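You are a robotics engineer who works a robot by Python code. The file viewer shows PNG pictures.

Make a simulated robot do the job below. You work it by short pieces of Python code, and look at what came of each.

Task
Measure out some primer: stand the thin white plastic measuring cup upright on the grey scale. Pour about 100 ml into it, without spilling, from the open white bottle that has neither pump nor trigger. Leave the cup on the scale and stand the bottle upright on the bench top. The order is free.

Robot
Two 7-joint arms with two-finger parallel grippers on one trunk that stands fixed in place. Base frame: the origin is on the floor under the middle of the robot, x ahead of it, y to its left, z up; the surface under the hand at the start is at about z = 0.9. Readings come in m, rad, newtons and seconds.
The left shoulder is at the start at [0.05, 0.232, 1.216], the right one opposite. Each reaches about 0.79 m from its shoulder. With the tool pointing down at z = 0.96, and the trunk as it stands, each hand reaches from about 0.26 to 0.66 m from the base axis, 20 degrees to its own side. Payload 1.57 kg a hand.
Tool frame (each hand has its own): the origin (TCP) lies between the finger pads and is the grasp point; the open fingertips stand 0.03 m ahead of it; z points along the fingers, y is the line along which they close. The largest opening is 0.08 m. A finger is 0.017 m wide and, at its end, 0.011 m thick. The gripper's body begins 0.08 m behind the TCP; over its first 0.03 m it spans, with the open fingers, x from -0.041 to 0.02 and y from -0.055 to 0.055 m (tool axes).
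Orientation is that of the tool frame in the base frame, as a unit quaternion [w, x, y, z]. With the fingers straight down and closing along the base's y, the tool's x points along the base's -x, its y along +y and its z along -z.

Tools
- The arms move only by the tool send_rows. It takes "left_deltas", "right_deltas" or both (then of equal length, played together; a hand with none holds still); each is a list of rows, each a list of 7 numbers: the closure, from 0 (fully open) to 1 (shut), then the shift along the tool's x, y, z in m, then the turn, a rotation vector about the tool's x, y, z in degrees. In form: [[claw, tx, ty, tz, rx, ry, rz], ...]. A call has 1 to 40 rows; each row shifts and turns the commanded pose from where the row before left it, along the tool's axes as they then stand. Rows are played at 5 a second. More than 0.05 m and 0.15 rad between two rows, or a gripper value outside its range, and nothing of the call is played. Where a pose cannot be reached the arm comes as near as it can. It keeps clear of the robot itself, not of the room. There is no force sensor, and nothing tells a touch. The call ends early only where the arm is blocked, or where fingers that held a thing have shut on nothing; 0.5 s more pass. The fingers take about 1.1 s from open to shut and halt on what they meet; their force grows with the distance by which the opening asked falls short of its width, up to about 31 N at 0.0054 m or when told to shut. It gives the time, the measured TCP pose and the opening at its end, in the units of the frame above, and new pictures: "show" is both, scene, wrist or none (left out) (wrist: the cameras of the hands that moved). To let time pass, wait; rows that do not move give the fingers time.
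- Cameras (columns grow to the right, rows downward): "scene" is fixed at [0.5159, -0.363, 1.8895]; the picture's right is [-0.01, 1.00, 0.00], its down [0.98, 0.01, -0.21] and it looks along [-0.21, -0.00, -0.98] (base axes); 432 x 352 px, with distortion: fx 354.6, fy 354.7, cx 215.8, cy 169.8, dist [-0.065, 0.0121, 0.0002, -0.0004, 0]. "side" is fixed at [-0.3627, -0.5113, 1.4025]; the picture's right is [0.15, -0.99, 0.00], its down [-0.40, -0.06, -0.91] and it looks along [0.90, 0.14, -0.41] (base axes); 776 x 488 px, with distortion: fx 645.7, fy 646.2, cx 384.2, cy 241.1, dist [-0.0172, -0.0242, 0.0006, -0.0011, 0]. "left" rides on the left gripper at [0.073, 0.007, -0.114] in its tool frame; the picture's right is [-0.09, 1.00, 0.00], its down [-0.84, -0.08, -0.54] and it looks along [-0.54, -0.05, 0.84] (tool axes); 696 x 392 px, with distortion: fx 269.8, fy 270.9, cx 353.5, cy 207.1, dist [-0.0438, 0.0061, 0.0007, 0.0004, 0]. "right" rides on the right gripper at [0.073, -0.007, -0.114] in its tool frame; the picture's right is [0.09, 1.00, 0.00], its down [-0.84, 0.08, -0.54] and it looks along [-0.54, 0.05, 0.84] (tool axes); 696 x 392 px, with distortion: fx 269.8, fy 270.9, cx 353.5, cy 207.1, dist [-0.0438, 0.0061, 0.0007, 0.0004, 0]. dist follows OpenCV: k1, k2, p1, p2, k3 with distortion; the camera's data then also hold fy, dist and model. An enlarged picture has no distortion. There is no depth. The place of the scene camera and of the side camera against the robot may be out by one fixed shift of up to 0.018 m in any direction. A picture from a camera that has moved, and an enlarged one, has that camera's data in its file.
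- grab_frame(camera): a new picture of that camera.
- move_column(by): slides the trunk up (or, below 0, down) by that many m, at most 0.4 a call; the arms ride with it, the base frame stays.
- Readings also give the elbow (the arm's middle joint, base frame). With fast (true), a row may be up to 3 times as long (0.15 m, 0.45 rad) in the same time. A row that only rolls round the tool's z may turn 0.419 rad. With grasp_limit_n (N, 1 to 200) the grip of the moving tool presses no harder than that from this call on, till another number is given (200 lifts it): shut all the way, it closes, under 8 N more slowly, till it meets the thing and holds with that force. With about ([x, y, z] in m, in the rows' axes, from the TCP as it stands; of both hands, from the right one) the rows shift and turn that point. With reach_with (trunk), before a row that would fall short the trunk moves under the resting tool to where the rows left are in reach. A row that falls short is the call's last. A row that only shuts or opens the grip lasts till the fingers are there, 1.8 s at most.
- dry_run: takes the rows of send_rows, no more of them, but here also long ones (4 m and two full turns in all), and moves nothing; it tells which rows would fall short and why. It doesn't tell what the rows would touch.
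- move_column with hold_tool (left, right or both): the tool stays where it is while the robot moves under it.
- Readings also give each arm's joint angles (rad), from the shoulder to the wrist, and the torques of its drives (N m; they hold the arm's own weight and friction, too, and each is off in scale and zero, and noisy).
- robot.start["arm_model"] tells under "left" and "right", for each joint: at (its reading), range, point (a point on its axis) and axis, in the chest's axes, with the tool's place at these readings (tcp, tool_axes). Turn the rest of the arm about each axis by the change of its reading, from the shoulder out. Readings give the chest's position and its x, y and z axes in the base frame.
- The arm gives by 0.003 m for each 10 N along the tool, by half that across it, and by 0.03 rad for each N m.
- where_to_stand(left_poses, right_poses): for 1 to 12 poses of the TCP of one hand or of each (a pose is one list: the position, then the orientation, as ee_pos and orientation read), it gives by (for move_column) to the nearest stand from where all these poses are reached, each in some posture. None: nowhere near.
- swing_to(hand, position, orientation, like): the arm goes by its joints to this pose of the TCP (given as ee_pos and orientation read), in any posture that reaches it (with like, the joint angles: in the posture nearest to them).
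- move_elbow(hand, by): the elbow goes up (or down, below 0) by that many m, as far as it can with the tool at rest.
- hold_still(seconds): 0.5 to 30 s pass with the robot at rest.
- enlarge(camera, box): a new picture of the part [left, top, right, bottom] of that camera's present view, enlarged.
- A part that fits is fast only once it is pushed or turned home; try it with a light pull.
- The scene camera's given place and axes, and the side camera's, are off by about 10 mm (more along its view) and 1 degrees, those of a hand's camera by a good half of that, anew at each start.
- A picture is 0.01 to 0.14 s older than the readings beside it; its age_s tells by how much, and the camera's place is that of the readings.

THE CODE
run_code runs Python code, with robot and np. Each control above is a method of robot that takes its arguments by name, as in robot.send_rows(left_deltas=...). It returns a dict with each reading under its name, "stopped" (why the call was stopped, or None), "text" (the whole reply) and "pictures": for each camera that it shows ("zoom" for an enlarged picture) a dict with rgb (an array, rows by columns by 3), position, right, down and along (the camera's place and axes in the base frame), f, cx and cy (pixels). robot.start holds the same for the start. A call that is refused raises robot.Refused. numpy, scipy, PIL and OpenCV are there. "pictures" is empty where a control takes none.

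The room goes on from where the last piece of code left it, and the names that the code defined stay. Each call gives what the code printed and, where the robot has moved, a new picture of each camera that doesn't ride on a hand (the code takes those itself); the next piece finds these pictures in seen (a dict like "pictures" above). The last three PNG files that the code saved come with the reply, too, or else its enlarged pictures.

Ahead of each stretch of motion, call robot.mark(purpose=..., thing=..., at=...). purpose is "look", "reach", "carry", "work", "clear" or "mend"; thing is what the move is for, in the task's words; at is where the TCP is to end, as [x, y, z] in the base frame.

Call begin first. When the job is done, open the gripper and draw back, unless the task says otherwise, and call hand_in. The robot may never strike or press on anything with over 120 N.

Request:
begin()

```text
The code runs in /workdir/runs/start0.
clock: 0.0
left_ee_pos: [0.3439, -0.0583, 1.2767]
left_orientation: [0.001, -0.001, 1.0, 0.0]
left_finger_gap: 0.0798
left_joint angles: [2.215, -0.023, -1.421, 1.248, 2.164, -1.866, 1.41]
left_joint torques: [9.94, 5.28, 3.5, -3.39, 0.0, 0.03, 0.04]
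left_elbow: [0.2836, 0.2021, 1.3942]
right_ee_pos: [0.3404, -0.4545, 1.2473]
right_orientation: [0.0, 0.0, 1.0, -0.001]
right_finger_gap: 0.0801
right_joint angles: [1.939, -0.173, 1.166, 1.573, 1.169, 2.007, 1.576]
right_joint torques: [11.12, -0.76, -4.18, -0.34, -0.02, -0.09, 0.13]
right_elbow: [0.3195, -0.1988, 1.3267]
trunk travel left (down, up): [-0.384, 0.058]
chest position: [0.0001, 0.001, 1.2148]
chest axes: [[1.0, 0.0, 0.0], [0.0, 1.0, 0.0], [0.0, 0.0, 1.0]]
at 0 s; pictures: scene, side
```

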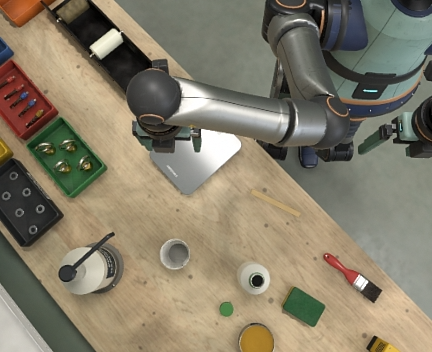

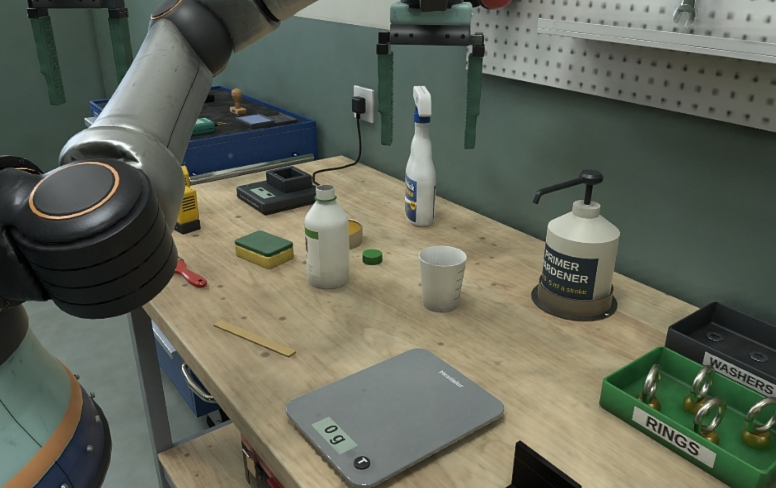

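```python
print(robot.start.keys())
for k,v in robot.start.items():
    if k not in ('pictures',): print(k, v)
for c,p in robot.start['pictures'].items():
    print(c,{k:(v if k!='rgb' else v.shape) for k,v in p.items()})
from PIL import Image
z1=robot.enlarge(camera='side',box=[280,160,500,330])
z2=robot.enlarge(camera='scene',box=[140,215,300,335])
z3=robot.enlarge(camera='side',box=[270,330,520,488])
for z in (z1,z2,z3):
    print({k:(v if k!='rgb' else v.shape) for k,v in z['pictures']['zoom'].items()}); print(z['text'])
```

```text
dict_keys(['stopped', 'text', 'clock', 'left_ee_pos', 'left_orientation', 'left_finger_gap', 'left_joint angles', 'left_joint torques', 'left_elbow', 'right_ee_pos', 'right_orientation', 'right_finger_gap', 'right_joint angles', 'right_joint torques', 'right_elbow', 'trunk travel left (down, up)', 'chest position', 'chest axes', 'pictures', 'arm_model'])
stopped None
text clock: 0.0
left_ee_pos: [0.3439, -0.0583, 1.2767]
left_orientation: [0.001, -0.001, 1.0, 0.0]
left_finger_gap: 0.0798
left_joint angles: [2.215, -0.023, -1.421, 1.248, 2.164, -1.866, 1.41]
left_joint torques: [9.94, 5.28, 3.5, -3.39, 0.0, 0.03, 0.04]
left_elbow: [0.2836, 0.2021, 1.3942]
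right_ee_pos: [0.3404, -0.4545, 1.2473]
right_orientation: [0.0, 0.0, 1.0, -0.001]
right_finger_gap: 0.0801
right_joint angles: [1.939, -0.173, 1.166, 1.573, 1.169, 2.007, 1.576]
right_joint torques: [11.12, -0.76, -4.18, -0.34, -0.02, -0.09, 0.13]
right_elbow: [0.3195, -0.1988, 1.3267]
trunk travel left (down, up): [-0.384, 0.058]
chest position: [0.0001, 0.001, 1.2148]
chest axes: [[1.0, 0.0, 0.0], [0.0, 1.0, 0.0], [0.0, 0.0, 1.0]]
clock 0.0
left_ee_pos [0.3439, -0.0583, 1.2767]
left_orientation [0.001, -0.001, 1.0, 0.0]
left_finger_gap 0.0798
left_joint angles [2.215, -0.023, -1.421, 1.248, 2.164, -1.866, 1.41]
left_joint torques [9.94, 5.28, 3.5, -3.39, 0.0, 0.03, 0.04]
left_elbow [0.2836, 0.2021, 1.3942]
right_ee_pos [0.3404, -0.4545, 1.2473]
right_orientation [0.0, 0.0, 1.0, -0.001]
right_finger_gap 0.0801
right_joint angles [1.939, -0.173, 1.166, 1.573, 1.169, 2.007, 1.576]
right_joint torques [11.12, -0.76, -4.18, -0.34, -0.02, -0.09, 0.13]
right_elbow [0.3195, -0.1988, 1.3267]
trunk travel left (down, up) [-0.384, 0.058]
chest position [0.0001, 0.001, 1.2148]
chest axes [[1.0, 0.0, 0.0], [0.0, 1.0, 0.0], [0.0, 0.0, 1.0]]
arm_model {'left': {'at': [2.2143, -0.02217, -1.42157, 1.24756, 2.16438, -1.86576, 1.4104], 'range': [[-1.15192, 2.96706], [-0.40143, 2.56563], [-2.56563, 2.56563], [0.03491, 2.51327], [-2.86234, 2.86234], [-2.00713, 2.00713], [-3.00197, 3.00197]], 'point': [[0.05, 0.1677, 0.0], [0.05, 0.2321, 0.0], [0.1207, 0.2301, 0.053], [0.2834, 0.2058, 0.1788], [0.3132, 0.1255, 0.216], [0.3428, -0.0576, 0.2724], [0.3428, -0.0576, 0.2174]], 'axis': [[0.0, -1.0, 0.0], [-0.5999, 0.0, 0.8], [-0.7998, 0.0222, -0.5998], [0.5906, -0.1487, -0.7931], [-0.1528, 0.9445, -0.2909], [-0.9872, -0.1597, 0.0], [0.0, 0.0001, 1.0]], 'slides': [False, False, False, False, False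, False, False], 'tcp': [0.3428, -0.0576, 0.0624], 'tool_axes': [[-1.0, -0.0001, 0.0], [-0.0001, 1.0, -0.0001], [0.0, -0.0001, -1.0]]}, 'right': {'at': [1.93819, -0.17331, 1.16553, 1.57219, 1.16937, 2.0073, 1.57621], 'range': [[-1.15192, 2.96706], [-0.40143, 2.56563], [-2.56563, 2.56563], [0.03491, 2.51327], [-2.86234, 2.86234], [-2.00713, 2.00713], [-3.00197, 3.00197]], 'point': [[0.05, -0.1677, 0.0], [0.05, -0.2321, 0.0], [0.1312, -0.2169, 0.0313], [0.3209, -0.1994, 0.1127], [0.3397, -0.2786, 0.1585], [0.3407, -0.454, 0.2407], [0.3407, -0.4541, 0.1857]], 'axis': [[0.0, -1.0, 0.0], [0.3592, 0.0, -0.9333], [0.9193, 0.1725, 0.3538], [0.3936, -0.3884, -0.8332], [0.0051, -0.9054, 0.4244], [1.0, 0.0059, 0.0006], [0.0006, -0.0018, -1.0]], 'slides': [False, False, False, False, False, False, False], 'tcp': [0.3408, -0.4544, 0.0307], 'tool_axes': [[-1.0, -0.0005, -0.0006], [-0.0005, 1.0, -0.0018], [0.0006, -0.0018, -1.0]]}}
scene {'position': array([ 0.5159, -0.363 ,  1.8895]), 'right': array([-0.014 ,  0.9999,  0.    ]), 'down': array([ 0.9783,  0.0137, -0.2067]), 'along': array([-0.2066, -0.0029, -0.9784]), 'f': 354.6, 'cx': 215.8, 'cy': 169.8, 'fy': 354.7, 'dist': array([-0.065 ,  0.0121,  0.0002, -0.0004,  0.    ]), 'model': 'radial', 'age_s': 0.042, 'rgb': (352, 432, 3)}
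right {'position': array([ 0.2675, -0.4617,  1.3615]), 'right': array([-0.0933,  0.9956, -0.0017]), 'down': array([0.8361, 0.0793, 0.5428]), 'along': array([ 0.5407,  0.0493, -0.8399]), 'f': 269.8, 'cx': 353.5, 'cy': 207.1, 'fy': 270.9, 'dist': array([-0.0438,  0.0061,  0.0007,  0.0004,  0.    ]), 'model': 'radial', 'age_s': 0.019, 'rgb': (392, 696, 3)}
left {'position': array([ 0.2708, -0.0509,  1.3927]), 'right': array([ 0.0915,  0.9958, -0.0021]), 'down': array([ 0.8363, -0.0758,  0.543 ]), 'along': array([ 0.5406, -0.0515, -0.8397]), 'f': 269.8, 'cx': 353.5, 'cy': 207.1, 'fy': 270.9, 'dist': array([-0.0438,  0.0061,  0.0007,  0.0004,  0.    ]), 'model': 'radial', 'age_s': 0.032, 'rgb': (392, 696, 3)}
side {'position': array([-0.3627, -0.5113,  1.4025]), 'right': array([ 0.1489, -0.9889,  0.    ]), 'down': array([-0.4021, -0.0606, -0.9136]), 'along': array([ 0.9034,  0.136 , -0.4067]), 'f': 645.7, 'cx': 384.2, 'cy': 241.1, 'fy': 646.2, 'dist': array([-0.0172, -0.0242,  0.0006, -0.0011,  0.    ]), 'model': 'radial', 'age_s': 0.097, 'rgb': (488, 776, 3)}
{'position': array([-0.3627, -0.5113,  1.4025]), 'right': array([ 0.1489, -0.9889,  0.    ]), 'down': array([-0.4021, -0.0606, -0.9136]), 'along': array([ 0.9034,  0.136 , -0.4067]), 'f': 1850.5, 'cx': 371.1, 'cy': 232.5, 'age_s': 0.097, 'rgb': (487, 776, 3)}
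2.87 times; it has an f, cx and cy of its own
{'position': array([ 0.5159, -0.363 ,  1.8895]), 'right': array([-0.014 ,  0.9999,  0.    ]), 'down': array([ 0.9783,  0.0137, -0.2067]), 'along': array([-0.2066, -0.0029, -0.9784]), 'f': 941.7, 'cx': 204.4, 'cy': -108.7, 'age_s': 0.042, 'rgb': (349, 432, 3)}
2.66 times; it has an f, cx and cy of its own
{'position': array([-0.3627, -0.5113,  1.4025]), 'right': array([ 0.1489, -0.9889,  0.    ]), 'down': array([-0.4021, -0.0606, -0.9136]), 'along': array([ 0.9034,  0.136 , -0.4067]), 'f': 1981.6, 'cx': 354.0, 'cy': -272.7, 'age_s': 0.097, 'rgb': (487, 776, 3)}
3.07 times; it has an f, cx and cy of its own
at 0 s; pictures: 002_zoom.png, 003_zoom.png, 004_zoom.png
```

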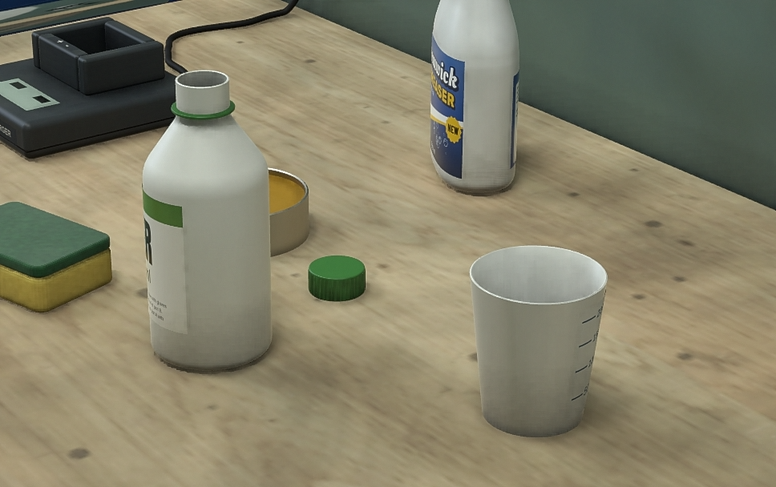

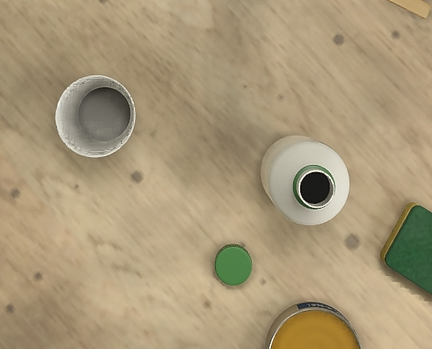

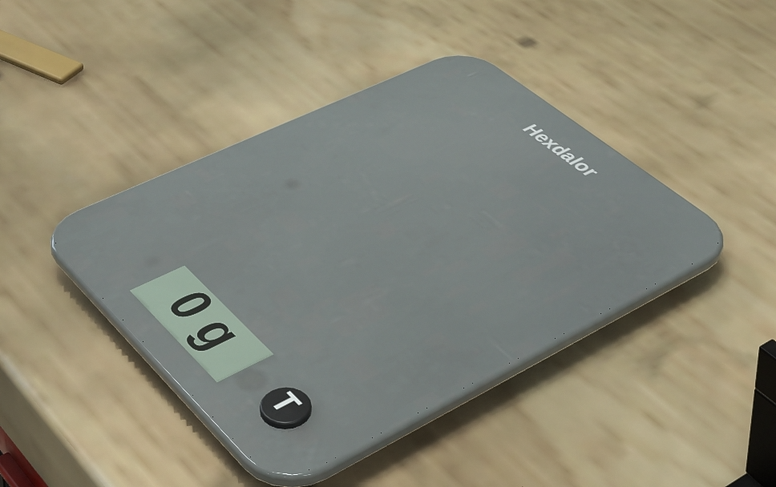

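```python
import cv2
for c in ('left','right'):
    p=robot.grab_frame(camera=c)['pictures'][c]
    Image.fromarray(p['rgb']).resize((1392,784),Image.LANCZOS).save(f'{c}0.png')
Image.fromarray(robot.start['pictures']['scene']['rgb']).resize((1296,1056),Image.LANCZOS).save('scene0.png')
```

```text
at 0 s; pictures: left0.png, right0.png, scene0.png
```

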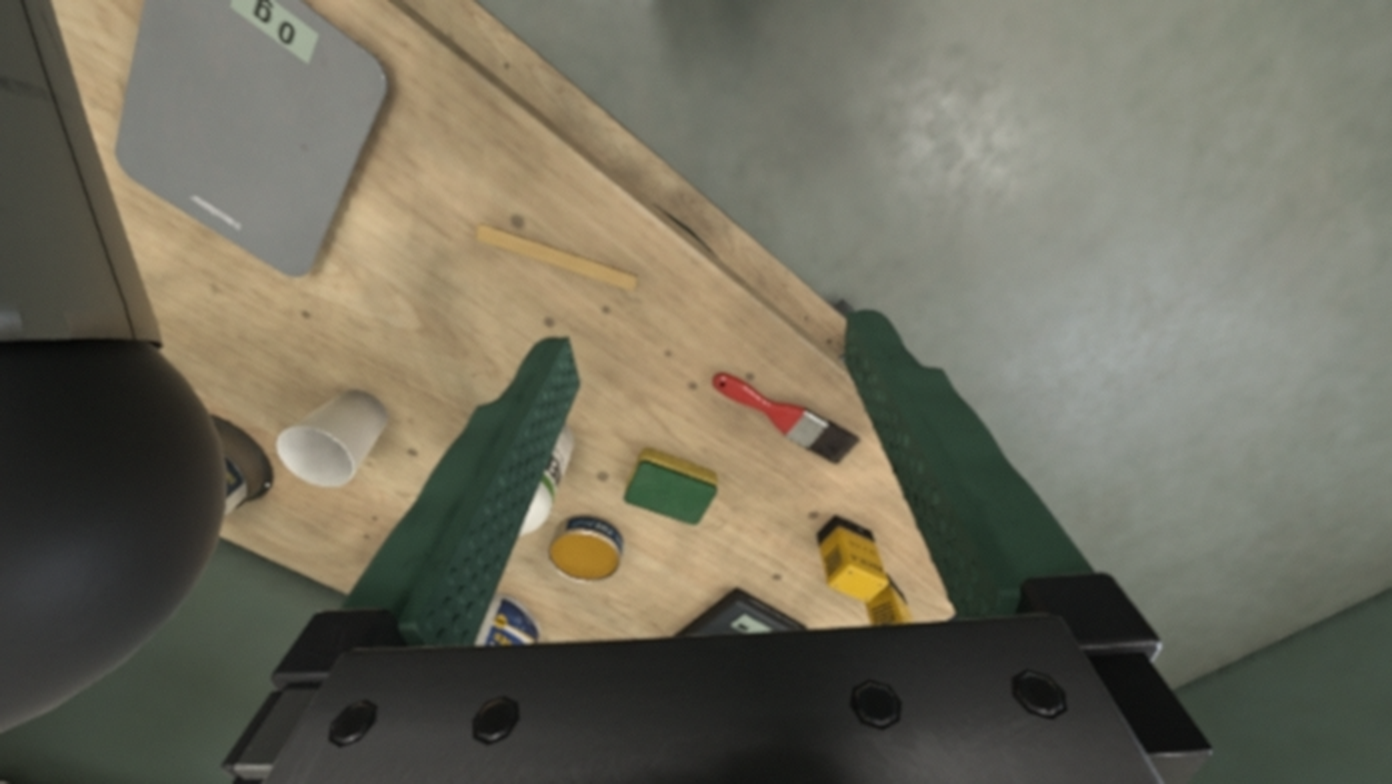

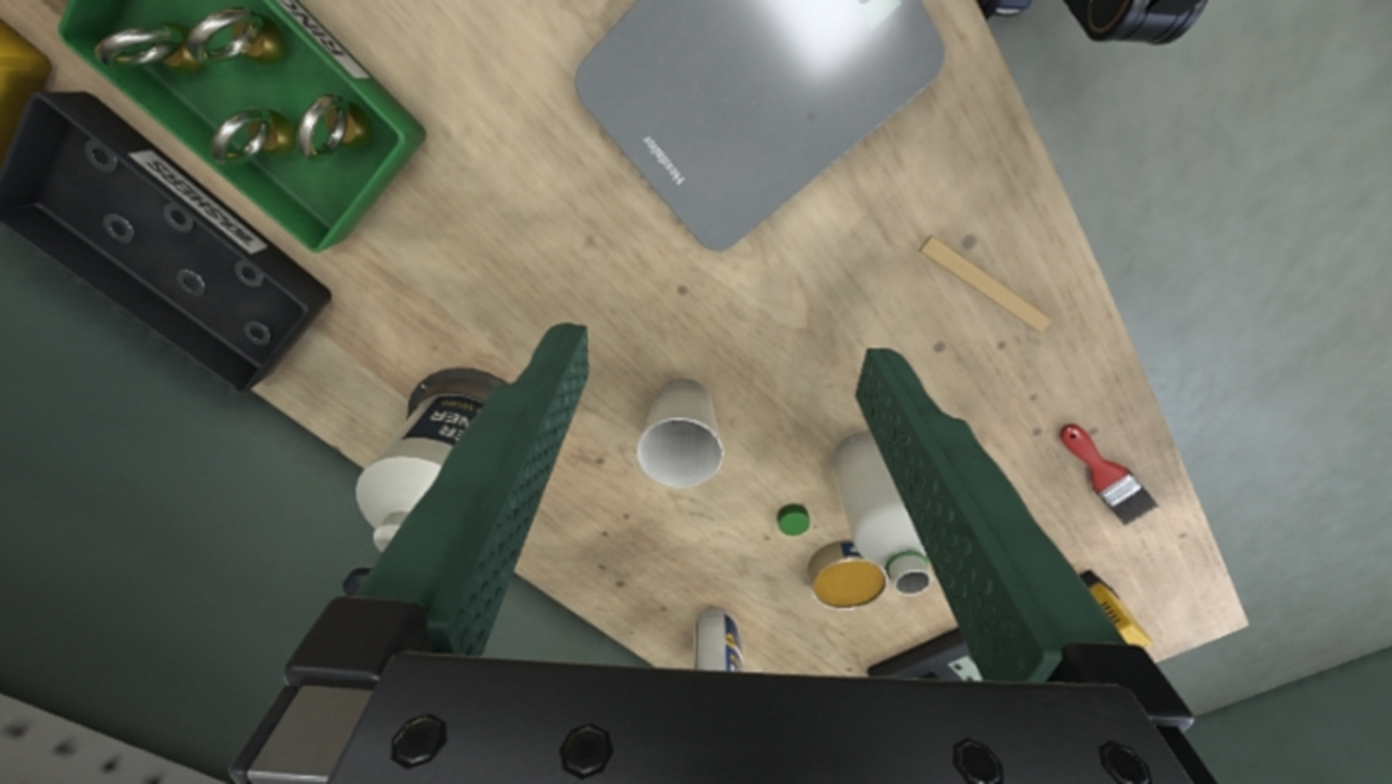

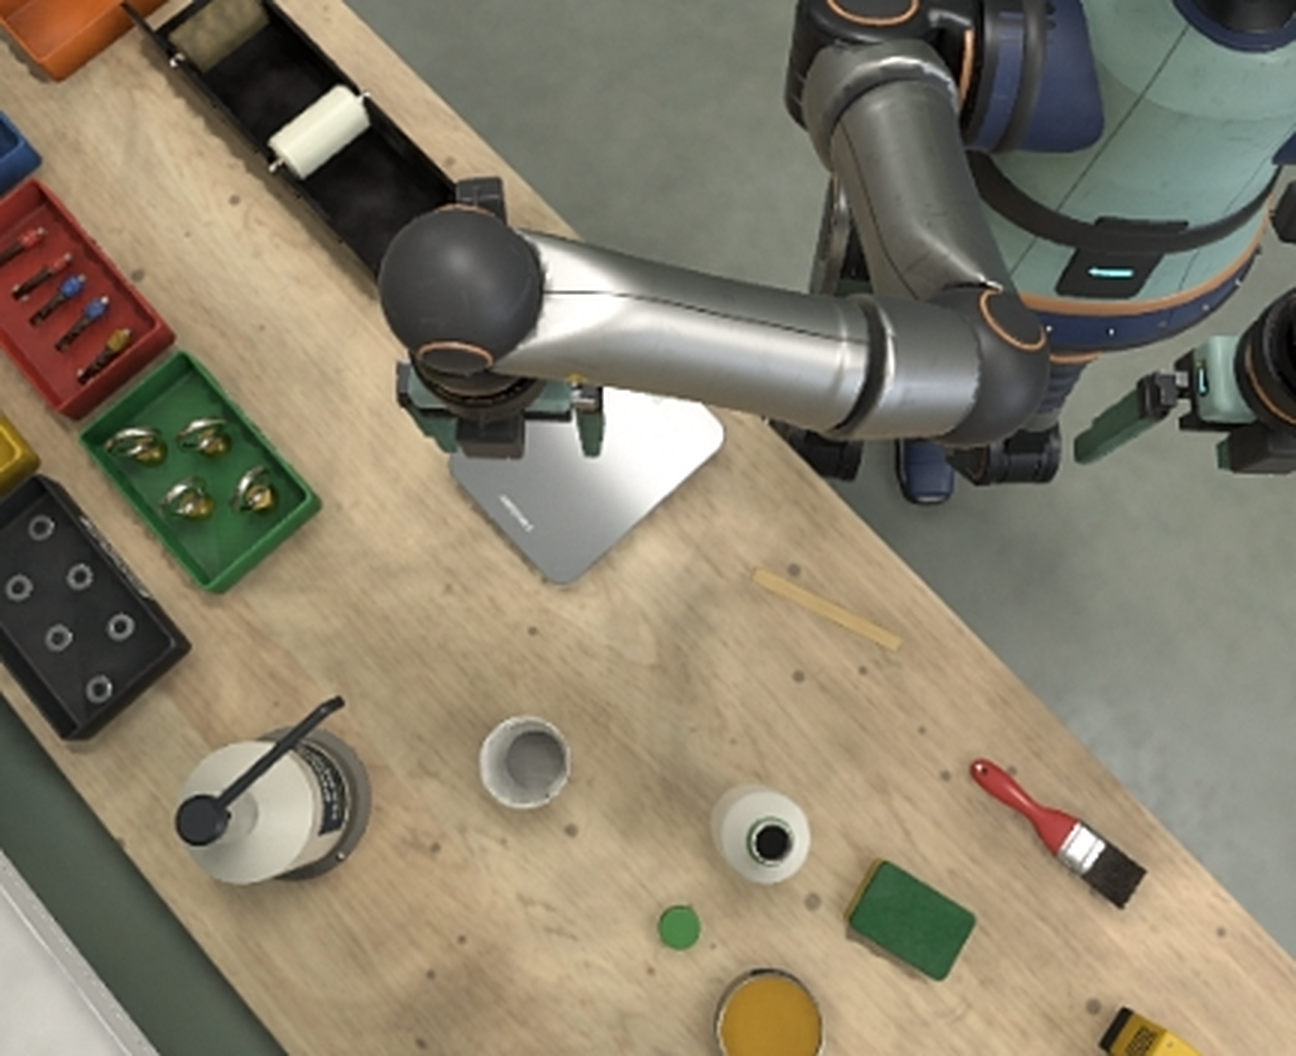

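```python
from scipy.spatial.transform import Rotation as Rot
from scipy.optimize import least_squares
def camR(p): return np.stack([p['right'],p['down'],p['along']],1)
def Kof(p): return np.array([[p['f'],0,p['cx']],[0,p.get('fy',p['f']),p['cy']],[0,0,1.]])
def norm_pt(p,u,v):
    d=np.array(p.get('dist',np.zeros(5)),float)
    return cv2.undistortPoints(np.array([[[u,v]]],float),Kof(p),d)[0,0]
def ray(p,u,v):
    x,y=norm_pt(p,u,v); d=camR(p)@np.array([x,y,1]); return np.array(p['position']),d/np.linalg.norm(d)
def onz(p,u,v,z):
    o,d=ray(p,u,v); return o+d*(z-o[2])/d[2]
def proj(p,X):
    X=np.atleast_2d(X); c=(X-p['position'])@camR(p)
    uv,_=cv2.projectPoints(c.astype(float),np.zeros(3),np.zeros(3),Kof(p),np.array(p.get('dist',np.zeros(5)),float)); return uv[:,0]
def tri(rays):
    A=np.zeros((3,3));b=np.zeros(3)
    for o,d in rays:
        M=np.eye(3)-np.outer(d,d);A+=M;b+=M@o
    X=np.linalg.solve(A,b); return X,[round(float(np.linalg.norm(np.cross(X-o,d))),4) for o,d in rays]
def zoom(cam,box,name=None,s=1):
    p=robot.enlarge(camera=cam,box=box)['pictures']['zoom']
    if name:
        im=Image.fromarray(p['rgb']); im.resize((int(im.width*s),int(im.height*s)),Image.LANCZOS).save(name)
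    return p
P0={c:robot.grab_frame(camera=c)['pictures'][c] for c in ('scene','side','left','right')}
zr=zoom('right',[300,170,500,310],'a.png',2)
zl=zoom('left',[120,170,320,300],'b.png',2)
Image.fromarray(P0['side']['rgb']).resize((1552,976),Image.LANCZOS).save('c.png')
```

```text
at 0 s; pictures: a.png, b.png, c.png
```

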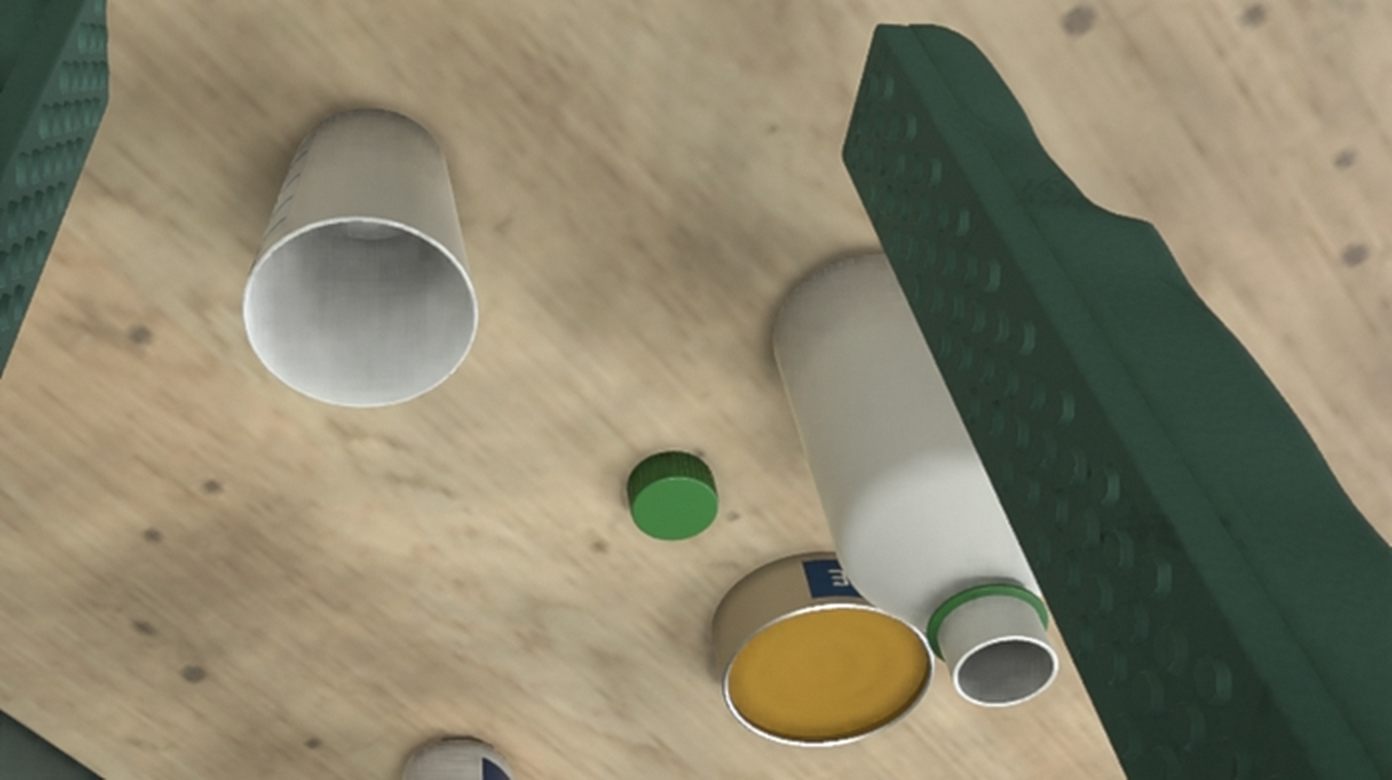

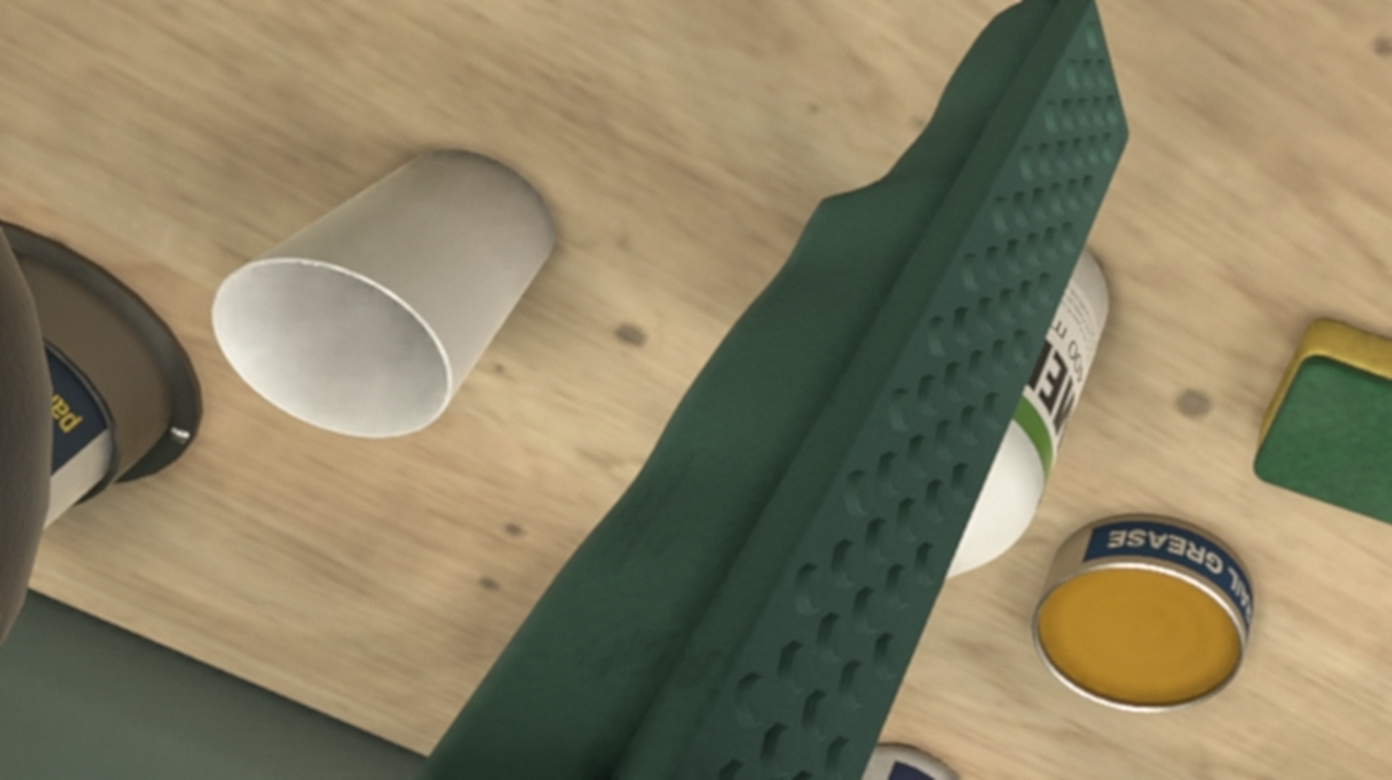

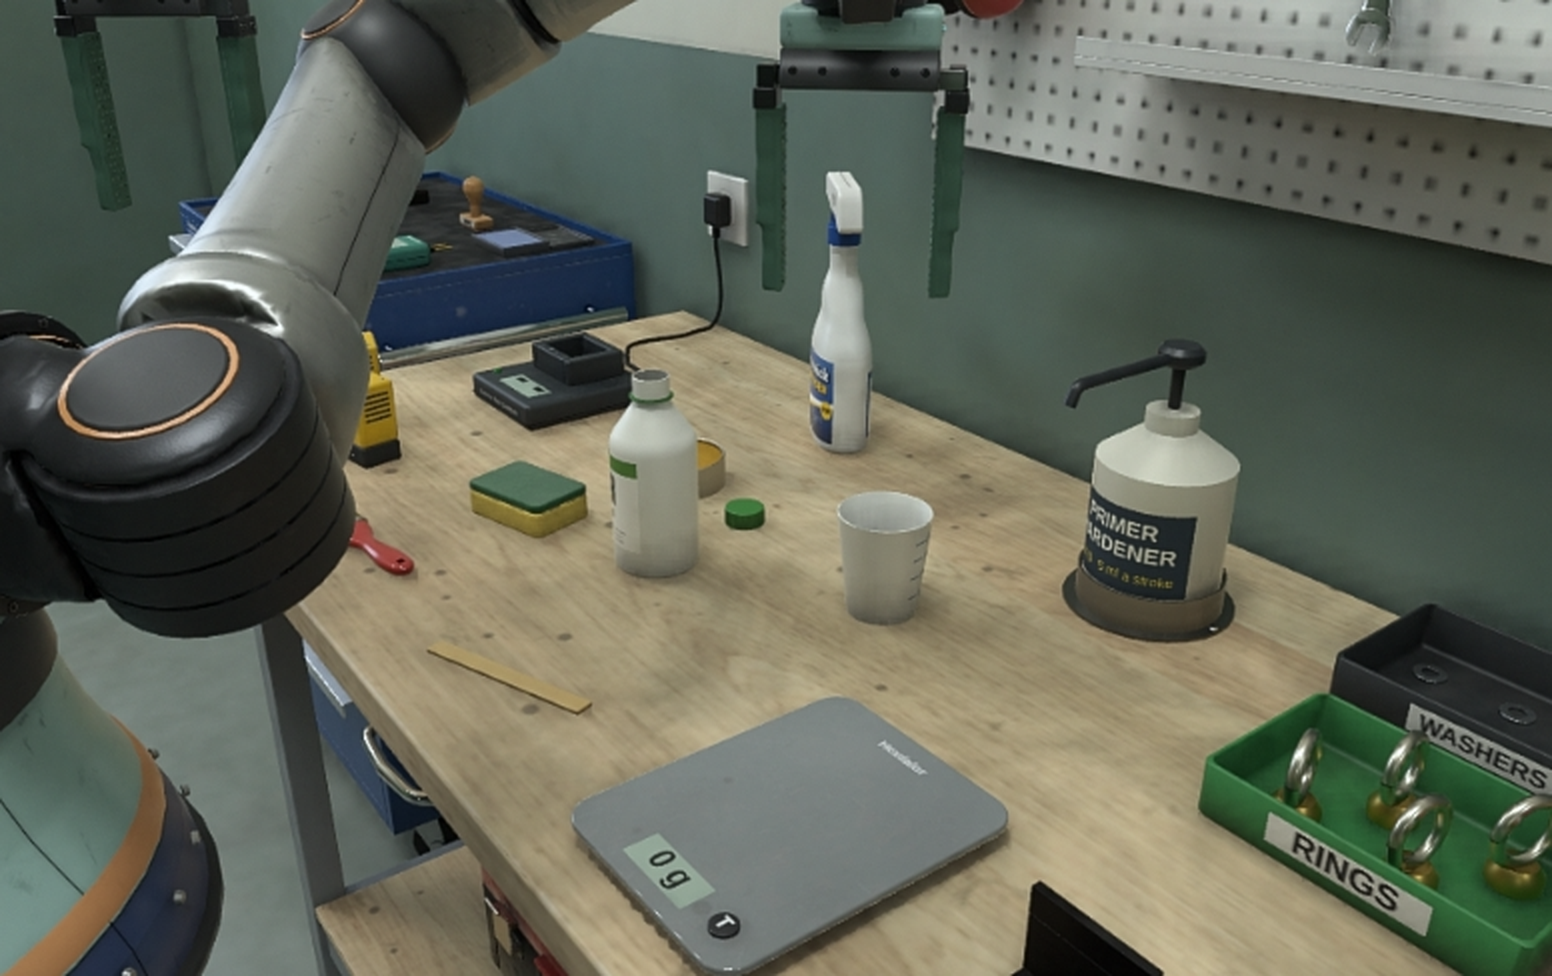

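```python
Z1=z1['pictures']['zoom'];Z2=z2['pictures']['zoom'];Z3=z3['pictures']['zoom']
def N(p,U,V,s=1): return norm_pt(p,(U+.5)/s-.5,(V+.5)/s-.5)
sc=lambda U,V:('scene',N(P0['scene'],U,V,3)); ri=lambda U,V:('right',N(P0['right'],U,V,2)); le=lambda U,V:('left',N(P0['left'],U,V,2)); si=lambda U,V:('side',N(P0['side'],U,V,2))
obs={
'K1':[sc(533,631),ri(682,290),le(305,314),si(881,688)],
'K2':[sc(794,569),ri(969,242),le(517,221),si(530,709)],
'K3':[sc(798,677),('right',N(zr,1078,19,2)),le(549,322),si(565,637)],
'K4':[sc(863,670),('right',N(zr,1253,15,2)),le(605,310),si(489,637)],
'K5':[('scene',N(Z2,136.5,177)),('left',N(zl,629,334,2))],
'K6':[('scene',N(Z2,352,241)),('left',N(zl,1192,402,2))],
'K7':[sc(945,776),('right',N(zr,1354,255,2)),le(692,386),si(440,572)],
'K8':[('scene',N(Z2,38,276)),('right',N(zr,211,487,2)),('left',N(zl,513,529,2)),('side',N(Z1,686,243))],
'K9':[('scene',N(Z2,10,306)),('right',N(zr,152,536,2)),('left',N(zl,488,583,2))],
'cup':[('scene',N(Z2,95,116)),('side',N(Z1,538.5,274)),('right',N(zr,361,311,2)),('left',N(zl,333,347,2))],
'mouth':[('scene',N(Z2,316,188)),('side',N(Z1,202.5,79)),('right',N(zr,1005,671,2))],
'cap':[('scene',N(Z2,233,265.5)),('side',N(Z1,337,267)),('right',N(zr,674,508,2))],
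'tin':[('right',N(zr,828,674,2)),('left',N(zl,1140,636,2))],
's1':[sc(755,575),ri(926,244),le(479,234),si(586,708)],
's2':[sc(899,645),ri(1046,325),le(635,284),si(432,646)],
'logo':[sc(516,513),ri(663,160),le(216,212),('side',N(Z3,560,151))],
}
known=[(si(772,288),np.array([.3404,-.4545+.0455,1.2173])),(si(939,295),np.array([.3404,-.4545-.0455,1.2173])),(si(116,207),np.array([.3439,-.0583+.0455,1.2467]))]
cams=['scene','side','left','right']
names=list(obs)
def unpack(x):
    C={c:(np.array(P0[c]['position'])+x[6*i:6*i+3],Rot.from_rotvec(x[6*i+3:6*i+6]).as_matrix()@camR(P0[c])) for i,c in enumerate(cams)}
    X={n:x[25+3*i:28+3*i] for i,n in enumerate(names)}
    return C,x[24],X
def res(x):
    C,zt,X=unpack(x);r=[]
    for i,c in enumerate(cams):
        k=1 if i<2 else .55
        r+=list(x[6*i:6*i+3]/(.009*k if i<2 else .004))+list(x[6*i+3:6*i+6]/(np.radians(.7)*k))
    for n in names:
        for c,uv in obs[n]:
            q=(X[n]-C[c][0])@C[c][1]; r+=list((q[:2]/q[2]-uv)/.0013)
        if n[0]=='K': r.append((X[n][2]-zt)/.0003)
    for (c,uv),Y in known:
        q=(Y-C[c][0])@C[c][1]; r+=list((q[:2]/q[2]-uv)/.003)
    return np.array(r)
x0=np.r_[np.zeros(24),.9,np.concatenate([tri([(np.array(P0[c]['position']),(lambda d:d/np.linalg.norm(d))(camR(P0[c])@np.r_[uv,1])) for c,uv in obs[n]])[0] for n in names])]
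s=least_squares(res,x0,loss='soft_l1')
C,zt,X=unpack(s.x)
np.set_printoptions(precision=4,suppress=True,linewidth=160)
print(s.cost,zt); print(s.x[:24].reshape(4,6))
for n in names: print(n,X[n],[np.round((lambda q:q[:2]/q[2]-uv)((X[n]-C[c][0])@C[c][1])*1000,1).tolist() for c,uv in obs[n]])
print(res(s.x)[-6:])
cov=np.linalg.inv(s.jac.T@s.jac); sd=np.sqrt(np.diag(cov)); print(sd[24],sd[25+3*9:25+3*11])
```

```text
51.725281556920294 0.9012328705185739
[[ 0.0011 -0.0019 -0.0074 -0.     -0.0064  0.0208]
 [ 0.0108 -0.0021  0.0071 -0.0003  0.0004  0.0042]
 [-0.0006  0.0003  0.0045 -0.0026  0.0012 -0.0015]
 [ 0.0012 -0.0032 -0.001  -0.0008  0.0061 -0.0067]]
K1 [ 0.4329 -0.474   0.9012] [[0.4, -0.5], [0.2, -0.2], [0.1, 0.4], [1.1, -0.1]]
K2 [ 0.3681 -0.2344  0.9012] [[0.1, 0.8], [0.5, -0.9], [-0.4, 1.1], [0.1, 0.4]]
K3 [ 0.4662 -0.2294  0.9012] [[0.6, -0.8], [0.0, 0.0], [-0.3, 0.5], [-0.1, -0.1]]
K4 [ 0.4591 -0.171   0.9012] [[-0.8, 0.3], [-0.0, -0.9], [0.3, 0.4], [-0.4, -1.1]]
K5 [ 0.6101 -0.43    0.9012] [[-0.1, -0.5], [0.1, 0.4]]
K6 [ 0.6638 -0.2144  0.9012] [[-0.4, -0.0], [0.3, -0.0]]
K7 [ 0.5516 -0.0956  0.9012] [[0.1, -0.1], [0.1, -0.4], [0.1, 0.4], [0.6, 0.1]]
K8 [ 0.7074 -0.5218  0.9013] [[0.0, 0.3], [-0.4, 0.1], [-0.3, 0.3], [-23.6, 27.7]]
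K9 [ 0.7373 -0.5466  0.9013] [[0.5, 2.0], [-0.2, -0.7], [-0.2, -0.4]]
cup [ 0.5482 -0.4649  0.9857] [[0.6, -1.6], [0.1, -0.1], [-0.8, 0.7], [0.5, -0.3]]
mouth [ 0.5985 -0.2704  1.0693] [[-0.8, 0.5], [-0.8, -1.1], [0.1, -0.5]]
cap [ 0.6883 -0.3312  0.9156] [[0.2, 0.1], [0.4, -0.3], [0.0, -0.2]]
tin [ 0.7654 -0.2527  0.9301] [[-0.0, 0.3], [0.0, -0.3]]
s1 [ 0.3742 -0.2713  0.9026] [[-0.3, -0.2], [-0.5, 1.5], [-0.0, -1.7], [-1.6, -0.3]]
s2 [ 0.4349 -0.1372  0.9027] [[-0.1, -0.1], [0.4, 0.9], [0.1, -0.8], [1.6, 0.5]]
logo [ 0.3267 -0.4943  0.9184] [[-0.0, 0.1], [0.2, 0.4], [-0.2, -0.3], [0.2, 0.3]]
[ 0.4575 -0.5222 -0.1626 -0.5212  0.1936  0.8247]
0.003762624541837478 [0.0045 0.0023 0.0033 0.0047 0.0023 0.003 ]
at 0 s; pictures: none, as the robot has not moved
```

```python
obs['K8']=obs['K8'][:3]
s=least_squares(res,x0,loss='soft_l1'); C,zt,X=unpack(s.x); print(s.cost,zt); print(s.x[:24].reshape(4,6))
for n in ('cup','mouth','cap','logo','tin'): print(n,X[n])
def fix(p,c):
    q=dict(p); q['position']=C[c][0]; q['right'],q['down'],q['along']=C[c][1].T; return q
zb=fix(zoom('side',[270,175,390,295],'a.png',2),'side')
zc=fix(zoom('side',[400,235,490,320],'b.png',2),'side')
zs=fix(zoom('scene',[150,225,280,305],'c.png',3),'scene')
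print(zb['rgb'].shape,zc['rgb'].shape,zs['rgb'].shape)
```

```text
13.160222272406097 0.9012776613084583
[[ 0.0012 -0.0031 -0.0083  0.0003 -0.0065  0.021 ]
 [ 0.008   0.      0.0057 -0.0034 -0.003   0.0018]
 [-0.0001 -0.0008  0.0043 -0.0027  0.0015 -0.0013]
 [ 0.0018 -0.0041 -0.0012 -0.0008  0.0063 -0.0063]]
cup [ 0.5485 -0.4658  0.9858]
mouth [ 0.5984 -0.2716  1.0696]
cap [ 0.688  -0.3323  0.9165]
logo [ 0.3272 -0.4953  0.9183]
tin [ 0.7655 -0.2536  0.9302]
(487, 776, 3) (487, 776, 3) (349, 432, 3)
at 0 s; pictures: a.png, b.png, c.png
```

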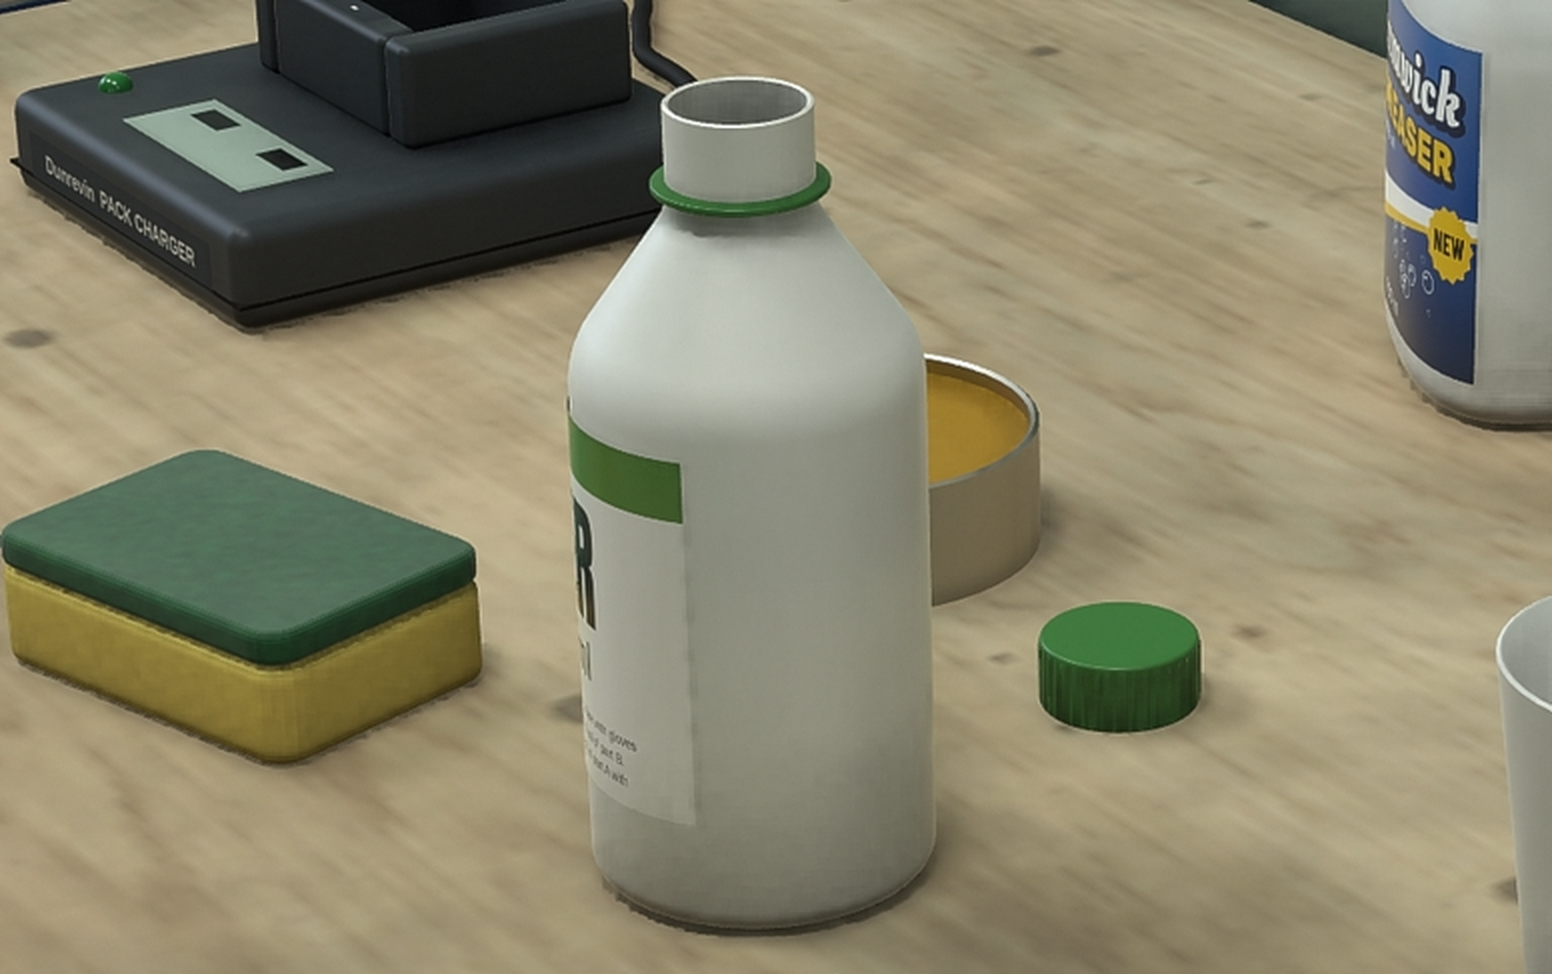

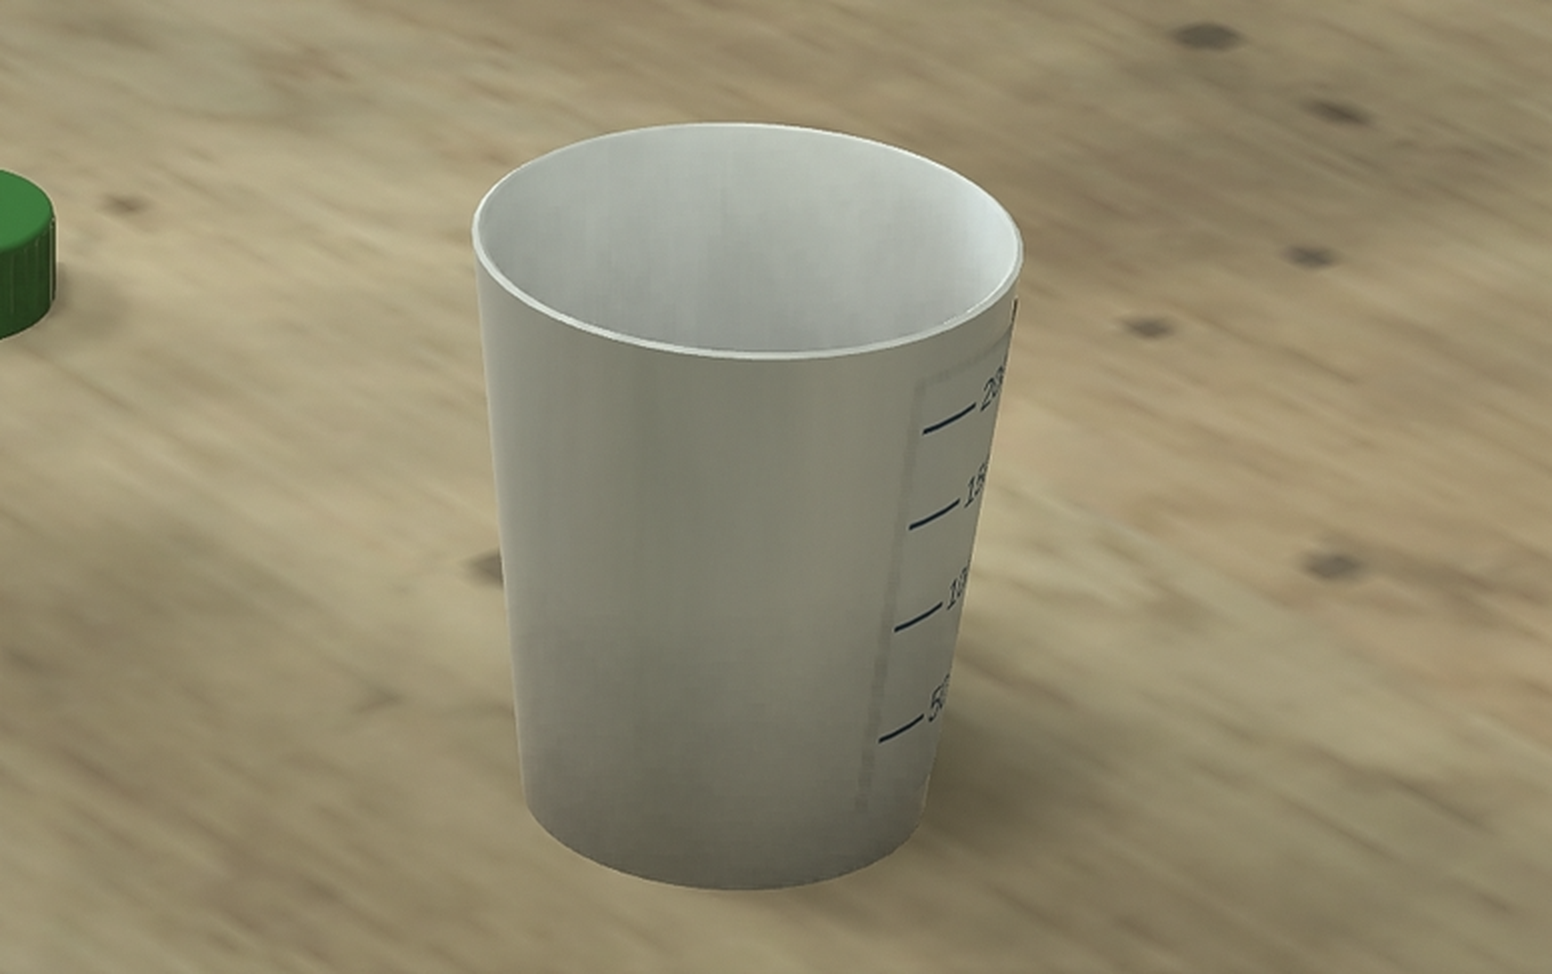

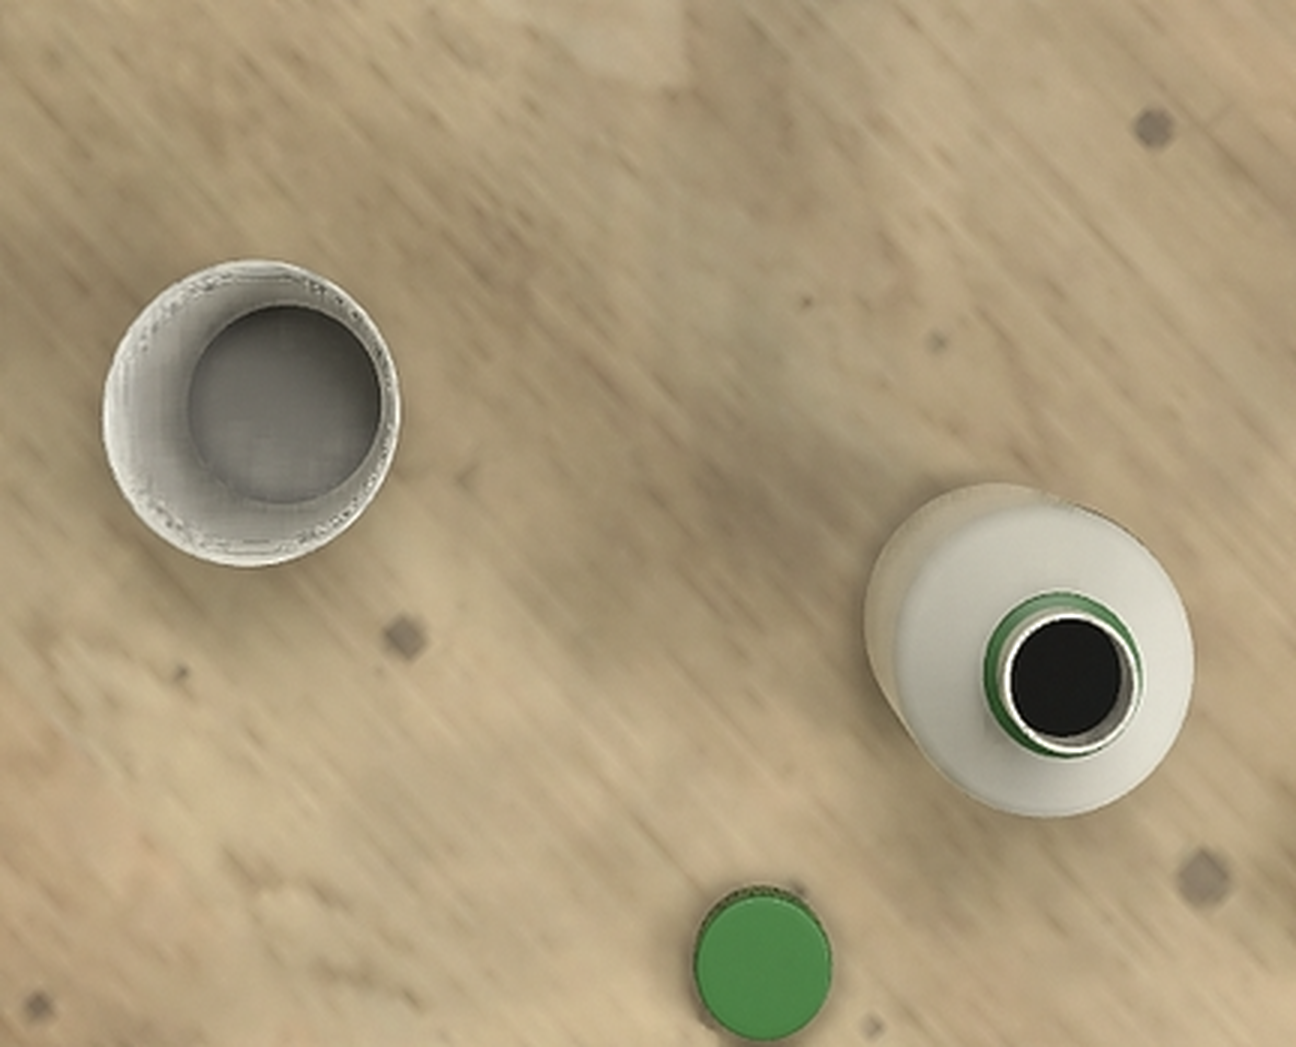

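```python
def sil(p,U,V,s,c):
    o,d=ray(p,(U+.5)/s-.5,(V+.5)/s-.5)
    t=((c[:2]-o[:2])@d[:2])/(d[:2]@d[:2]); q=o+t*d
    return round(float(np.linalg.norm(q[:2]-c[:2])),4),round(float(q[2]-zt),4)
print('bottle')
for a,b in [((661,103),(814,99)),((664,172),(816,168)),((661,213),(823,208)),((610,285),(880,280)),((578,333),(913,326)),((568,380),(926,372)),((580,620),(931,612)),((591,845),(937,836))]:
    print(sil(zb,*a,2,X['mouth']),sil(zb,*b,2,X['mouth']))
print('cup')
for a,b in [((472,232),(1023,250)),((499,530),(971,548)),((526,795),(922,812))]:
    print(sil(zc,*a,2,X['cup']),sil(zc,*b,2,X['cup']))
print('cup front bottom',onz(zc,735/2,889/2,zt),'bottle front bottom',onz(zb,768/2,930/2,zt))
Z3f=fix(Z3,'side')
for n,uv in dict(left=(52,232),far=(462,56),right=(722,235),near=(290,478),disp1=(131,289),disp2=(186,266),disp3=(273,354),disp4=(218,381),T=(286,405)).items():
    print(n,onz(Z3f,*uv,.9183))
S=fix(P0['scene'],'scene'); SD=fix(P0['side'],'side')
for n,a,b in [('pump head',(201,818),(1183,348)),('pump nozzle',(338,702),(1076,385)),('green bin corner',(320,505),(1207,757)),('green bin corner2',(215,590),(1320,694)),('sponge',(912,920),(528,483))]:
    print(n,tri([ray(S,a[0]/3,a[1]/3),ray(SD,b[0]/2,b[1]/2)]))
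print('spray',onz(SD,420,220,zt))
print('edge',[onz(S,u/3,v/3,zt) for u,v in [(345,0),(770,420),(1296,950)]])
print('back edge',[onz(S,u/3,v/3,zt) for u,v in [(0,695),(287,1056)]])
print('tray',[onz(S,u/3,v/3,zt+.04) for u,v in [(130,5),(378,275),(455,195),(275,0)]], onz(SD,1037/2,882/2,zt+.05))
```

```text
bottle
(0.0146, 0.1679) (0.0154, 0.1678)
(0.0146, 0.1535) (0.0154, 0.1534)
(0.0155, 0.1449) (0.0166, 0.145)
(0.0262, 0.1302) (0.0275, 0.1295)
(0.0329, 0.1203) (0.0339, 0.1196)
(0.0354, 0.1103) (0.0363, 0.1096)
(0.0354, 0.0574) (0.0364, 0.0564)
(0.0354, 0.0058) (0.0367, 0.0048)
cup
(0.0366, 0.0846) (0.0371, 0.0857)
(0.0318, 0.0396) (0.0325, 0.0404)
(0.0269, -0.0018) (0.0279, -0.0011)
cup front bottom [ 0.5218 -0.4698  0.9013] bottle front bottom [ 0.5683 -0.28    0.9013]
left [ 0.2441 -0.3035  0.9183]
far [ 0.3912 -0.4481  0.9183]
right [ 0.2827 -0.5603  0.9183]
near [ 0.1334 -0.4175  0.9183]
disp1 [ 0.2165 -0.3422  0.9183]
disp2 [ 0.2325 -0.3594  0.9183]
disp3 [ 0.1904 -0.4009  0.9183]
disp4 [ 0.174  -0.3845  0.9183]
T [ 0.1662 -0.4101  0.9183]
pump head (array([ 0.5933, -0.6784,  1.1147]), [0.0002, 0.0002])
pump nozzle (array([ 0.5084, -0.5924,  1.1097]), [0.0034, 0.0034])
green bin corner (array([ 0.3301, -0.6761,  0.9364]), [0.0043, 0.0043])
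green bin corner2 (array([ 0.4117, -0.7624,  0.9378]), [0.0028, 0.0028])
sponge (array([ 0.6732, -0.1348,  0.9323]), [0.0006, 0.0006])
spray [ 0.899  -0.3982  0.9013]
edge [array([-0.2254, -0.7143,  0.9013]), array([ 0.2254, -0.2587,  0.9013]), array([0.6985, 0.2214, 0.9013])]
back edge [array([ 0.5139, -0.9684,  0.9013]), array([ 0.8123, -0.669 ,  0.9013])]
tray [array([-0.1868, -0.9244,  0.9413]), array([ 0.1066, -0.6368,  0.9413]), array([ 0.0213, -0.5697,  0.9413]), array([-0.194 , -0.7727,  0.9413])] [ 0.1851 -0.5712  0.9513]
at 0 s; pictures: none, as the robot has not moved
```

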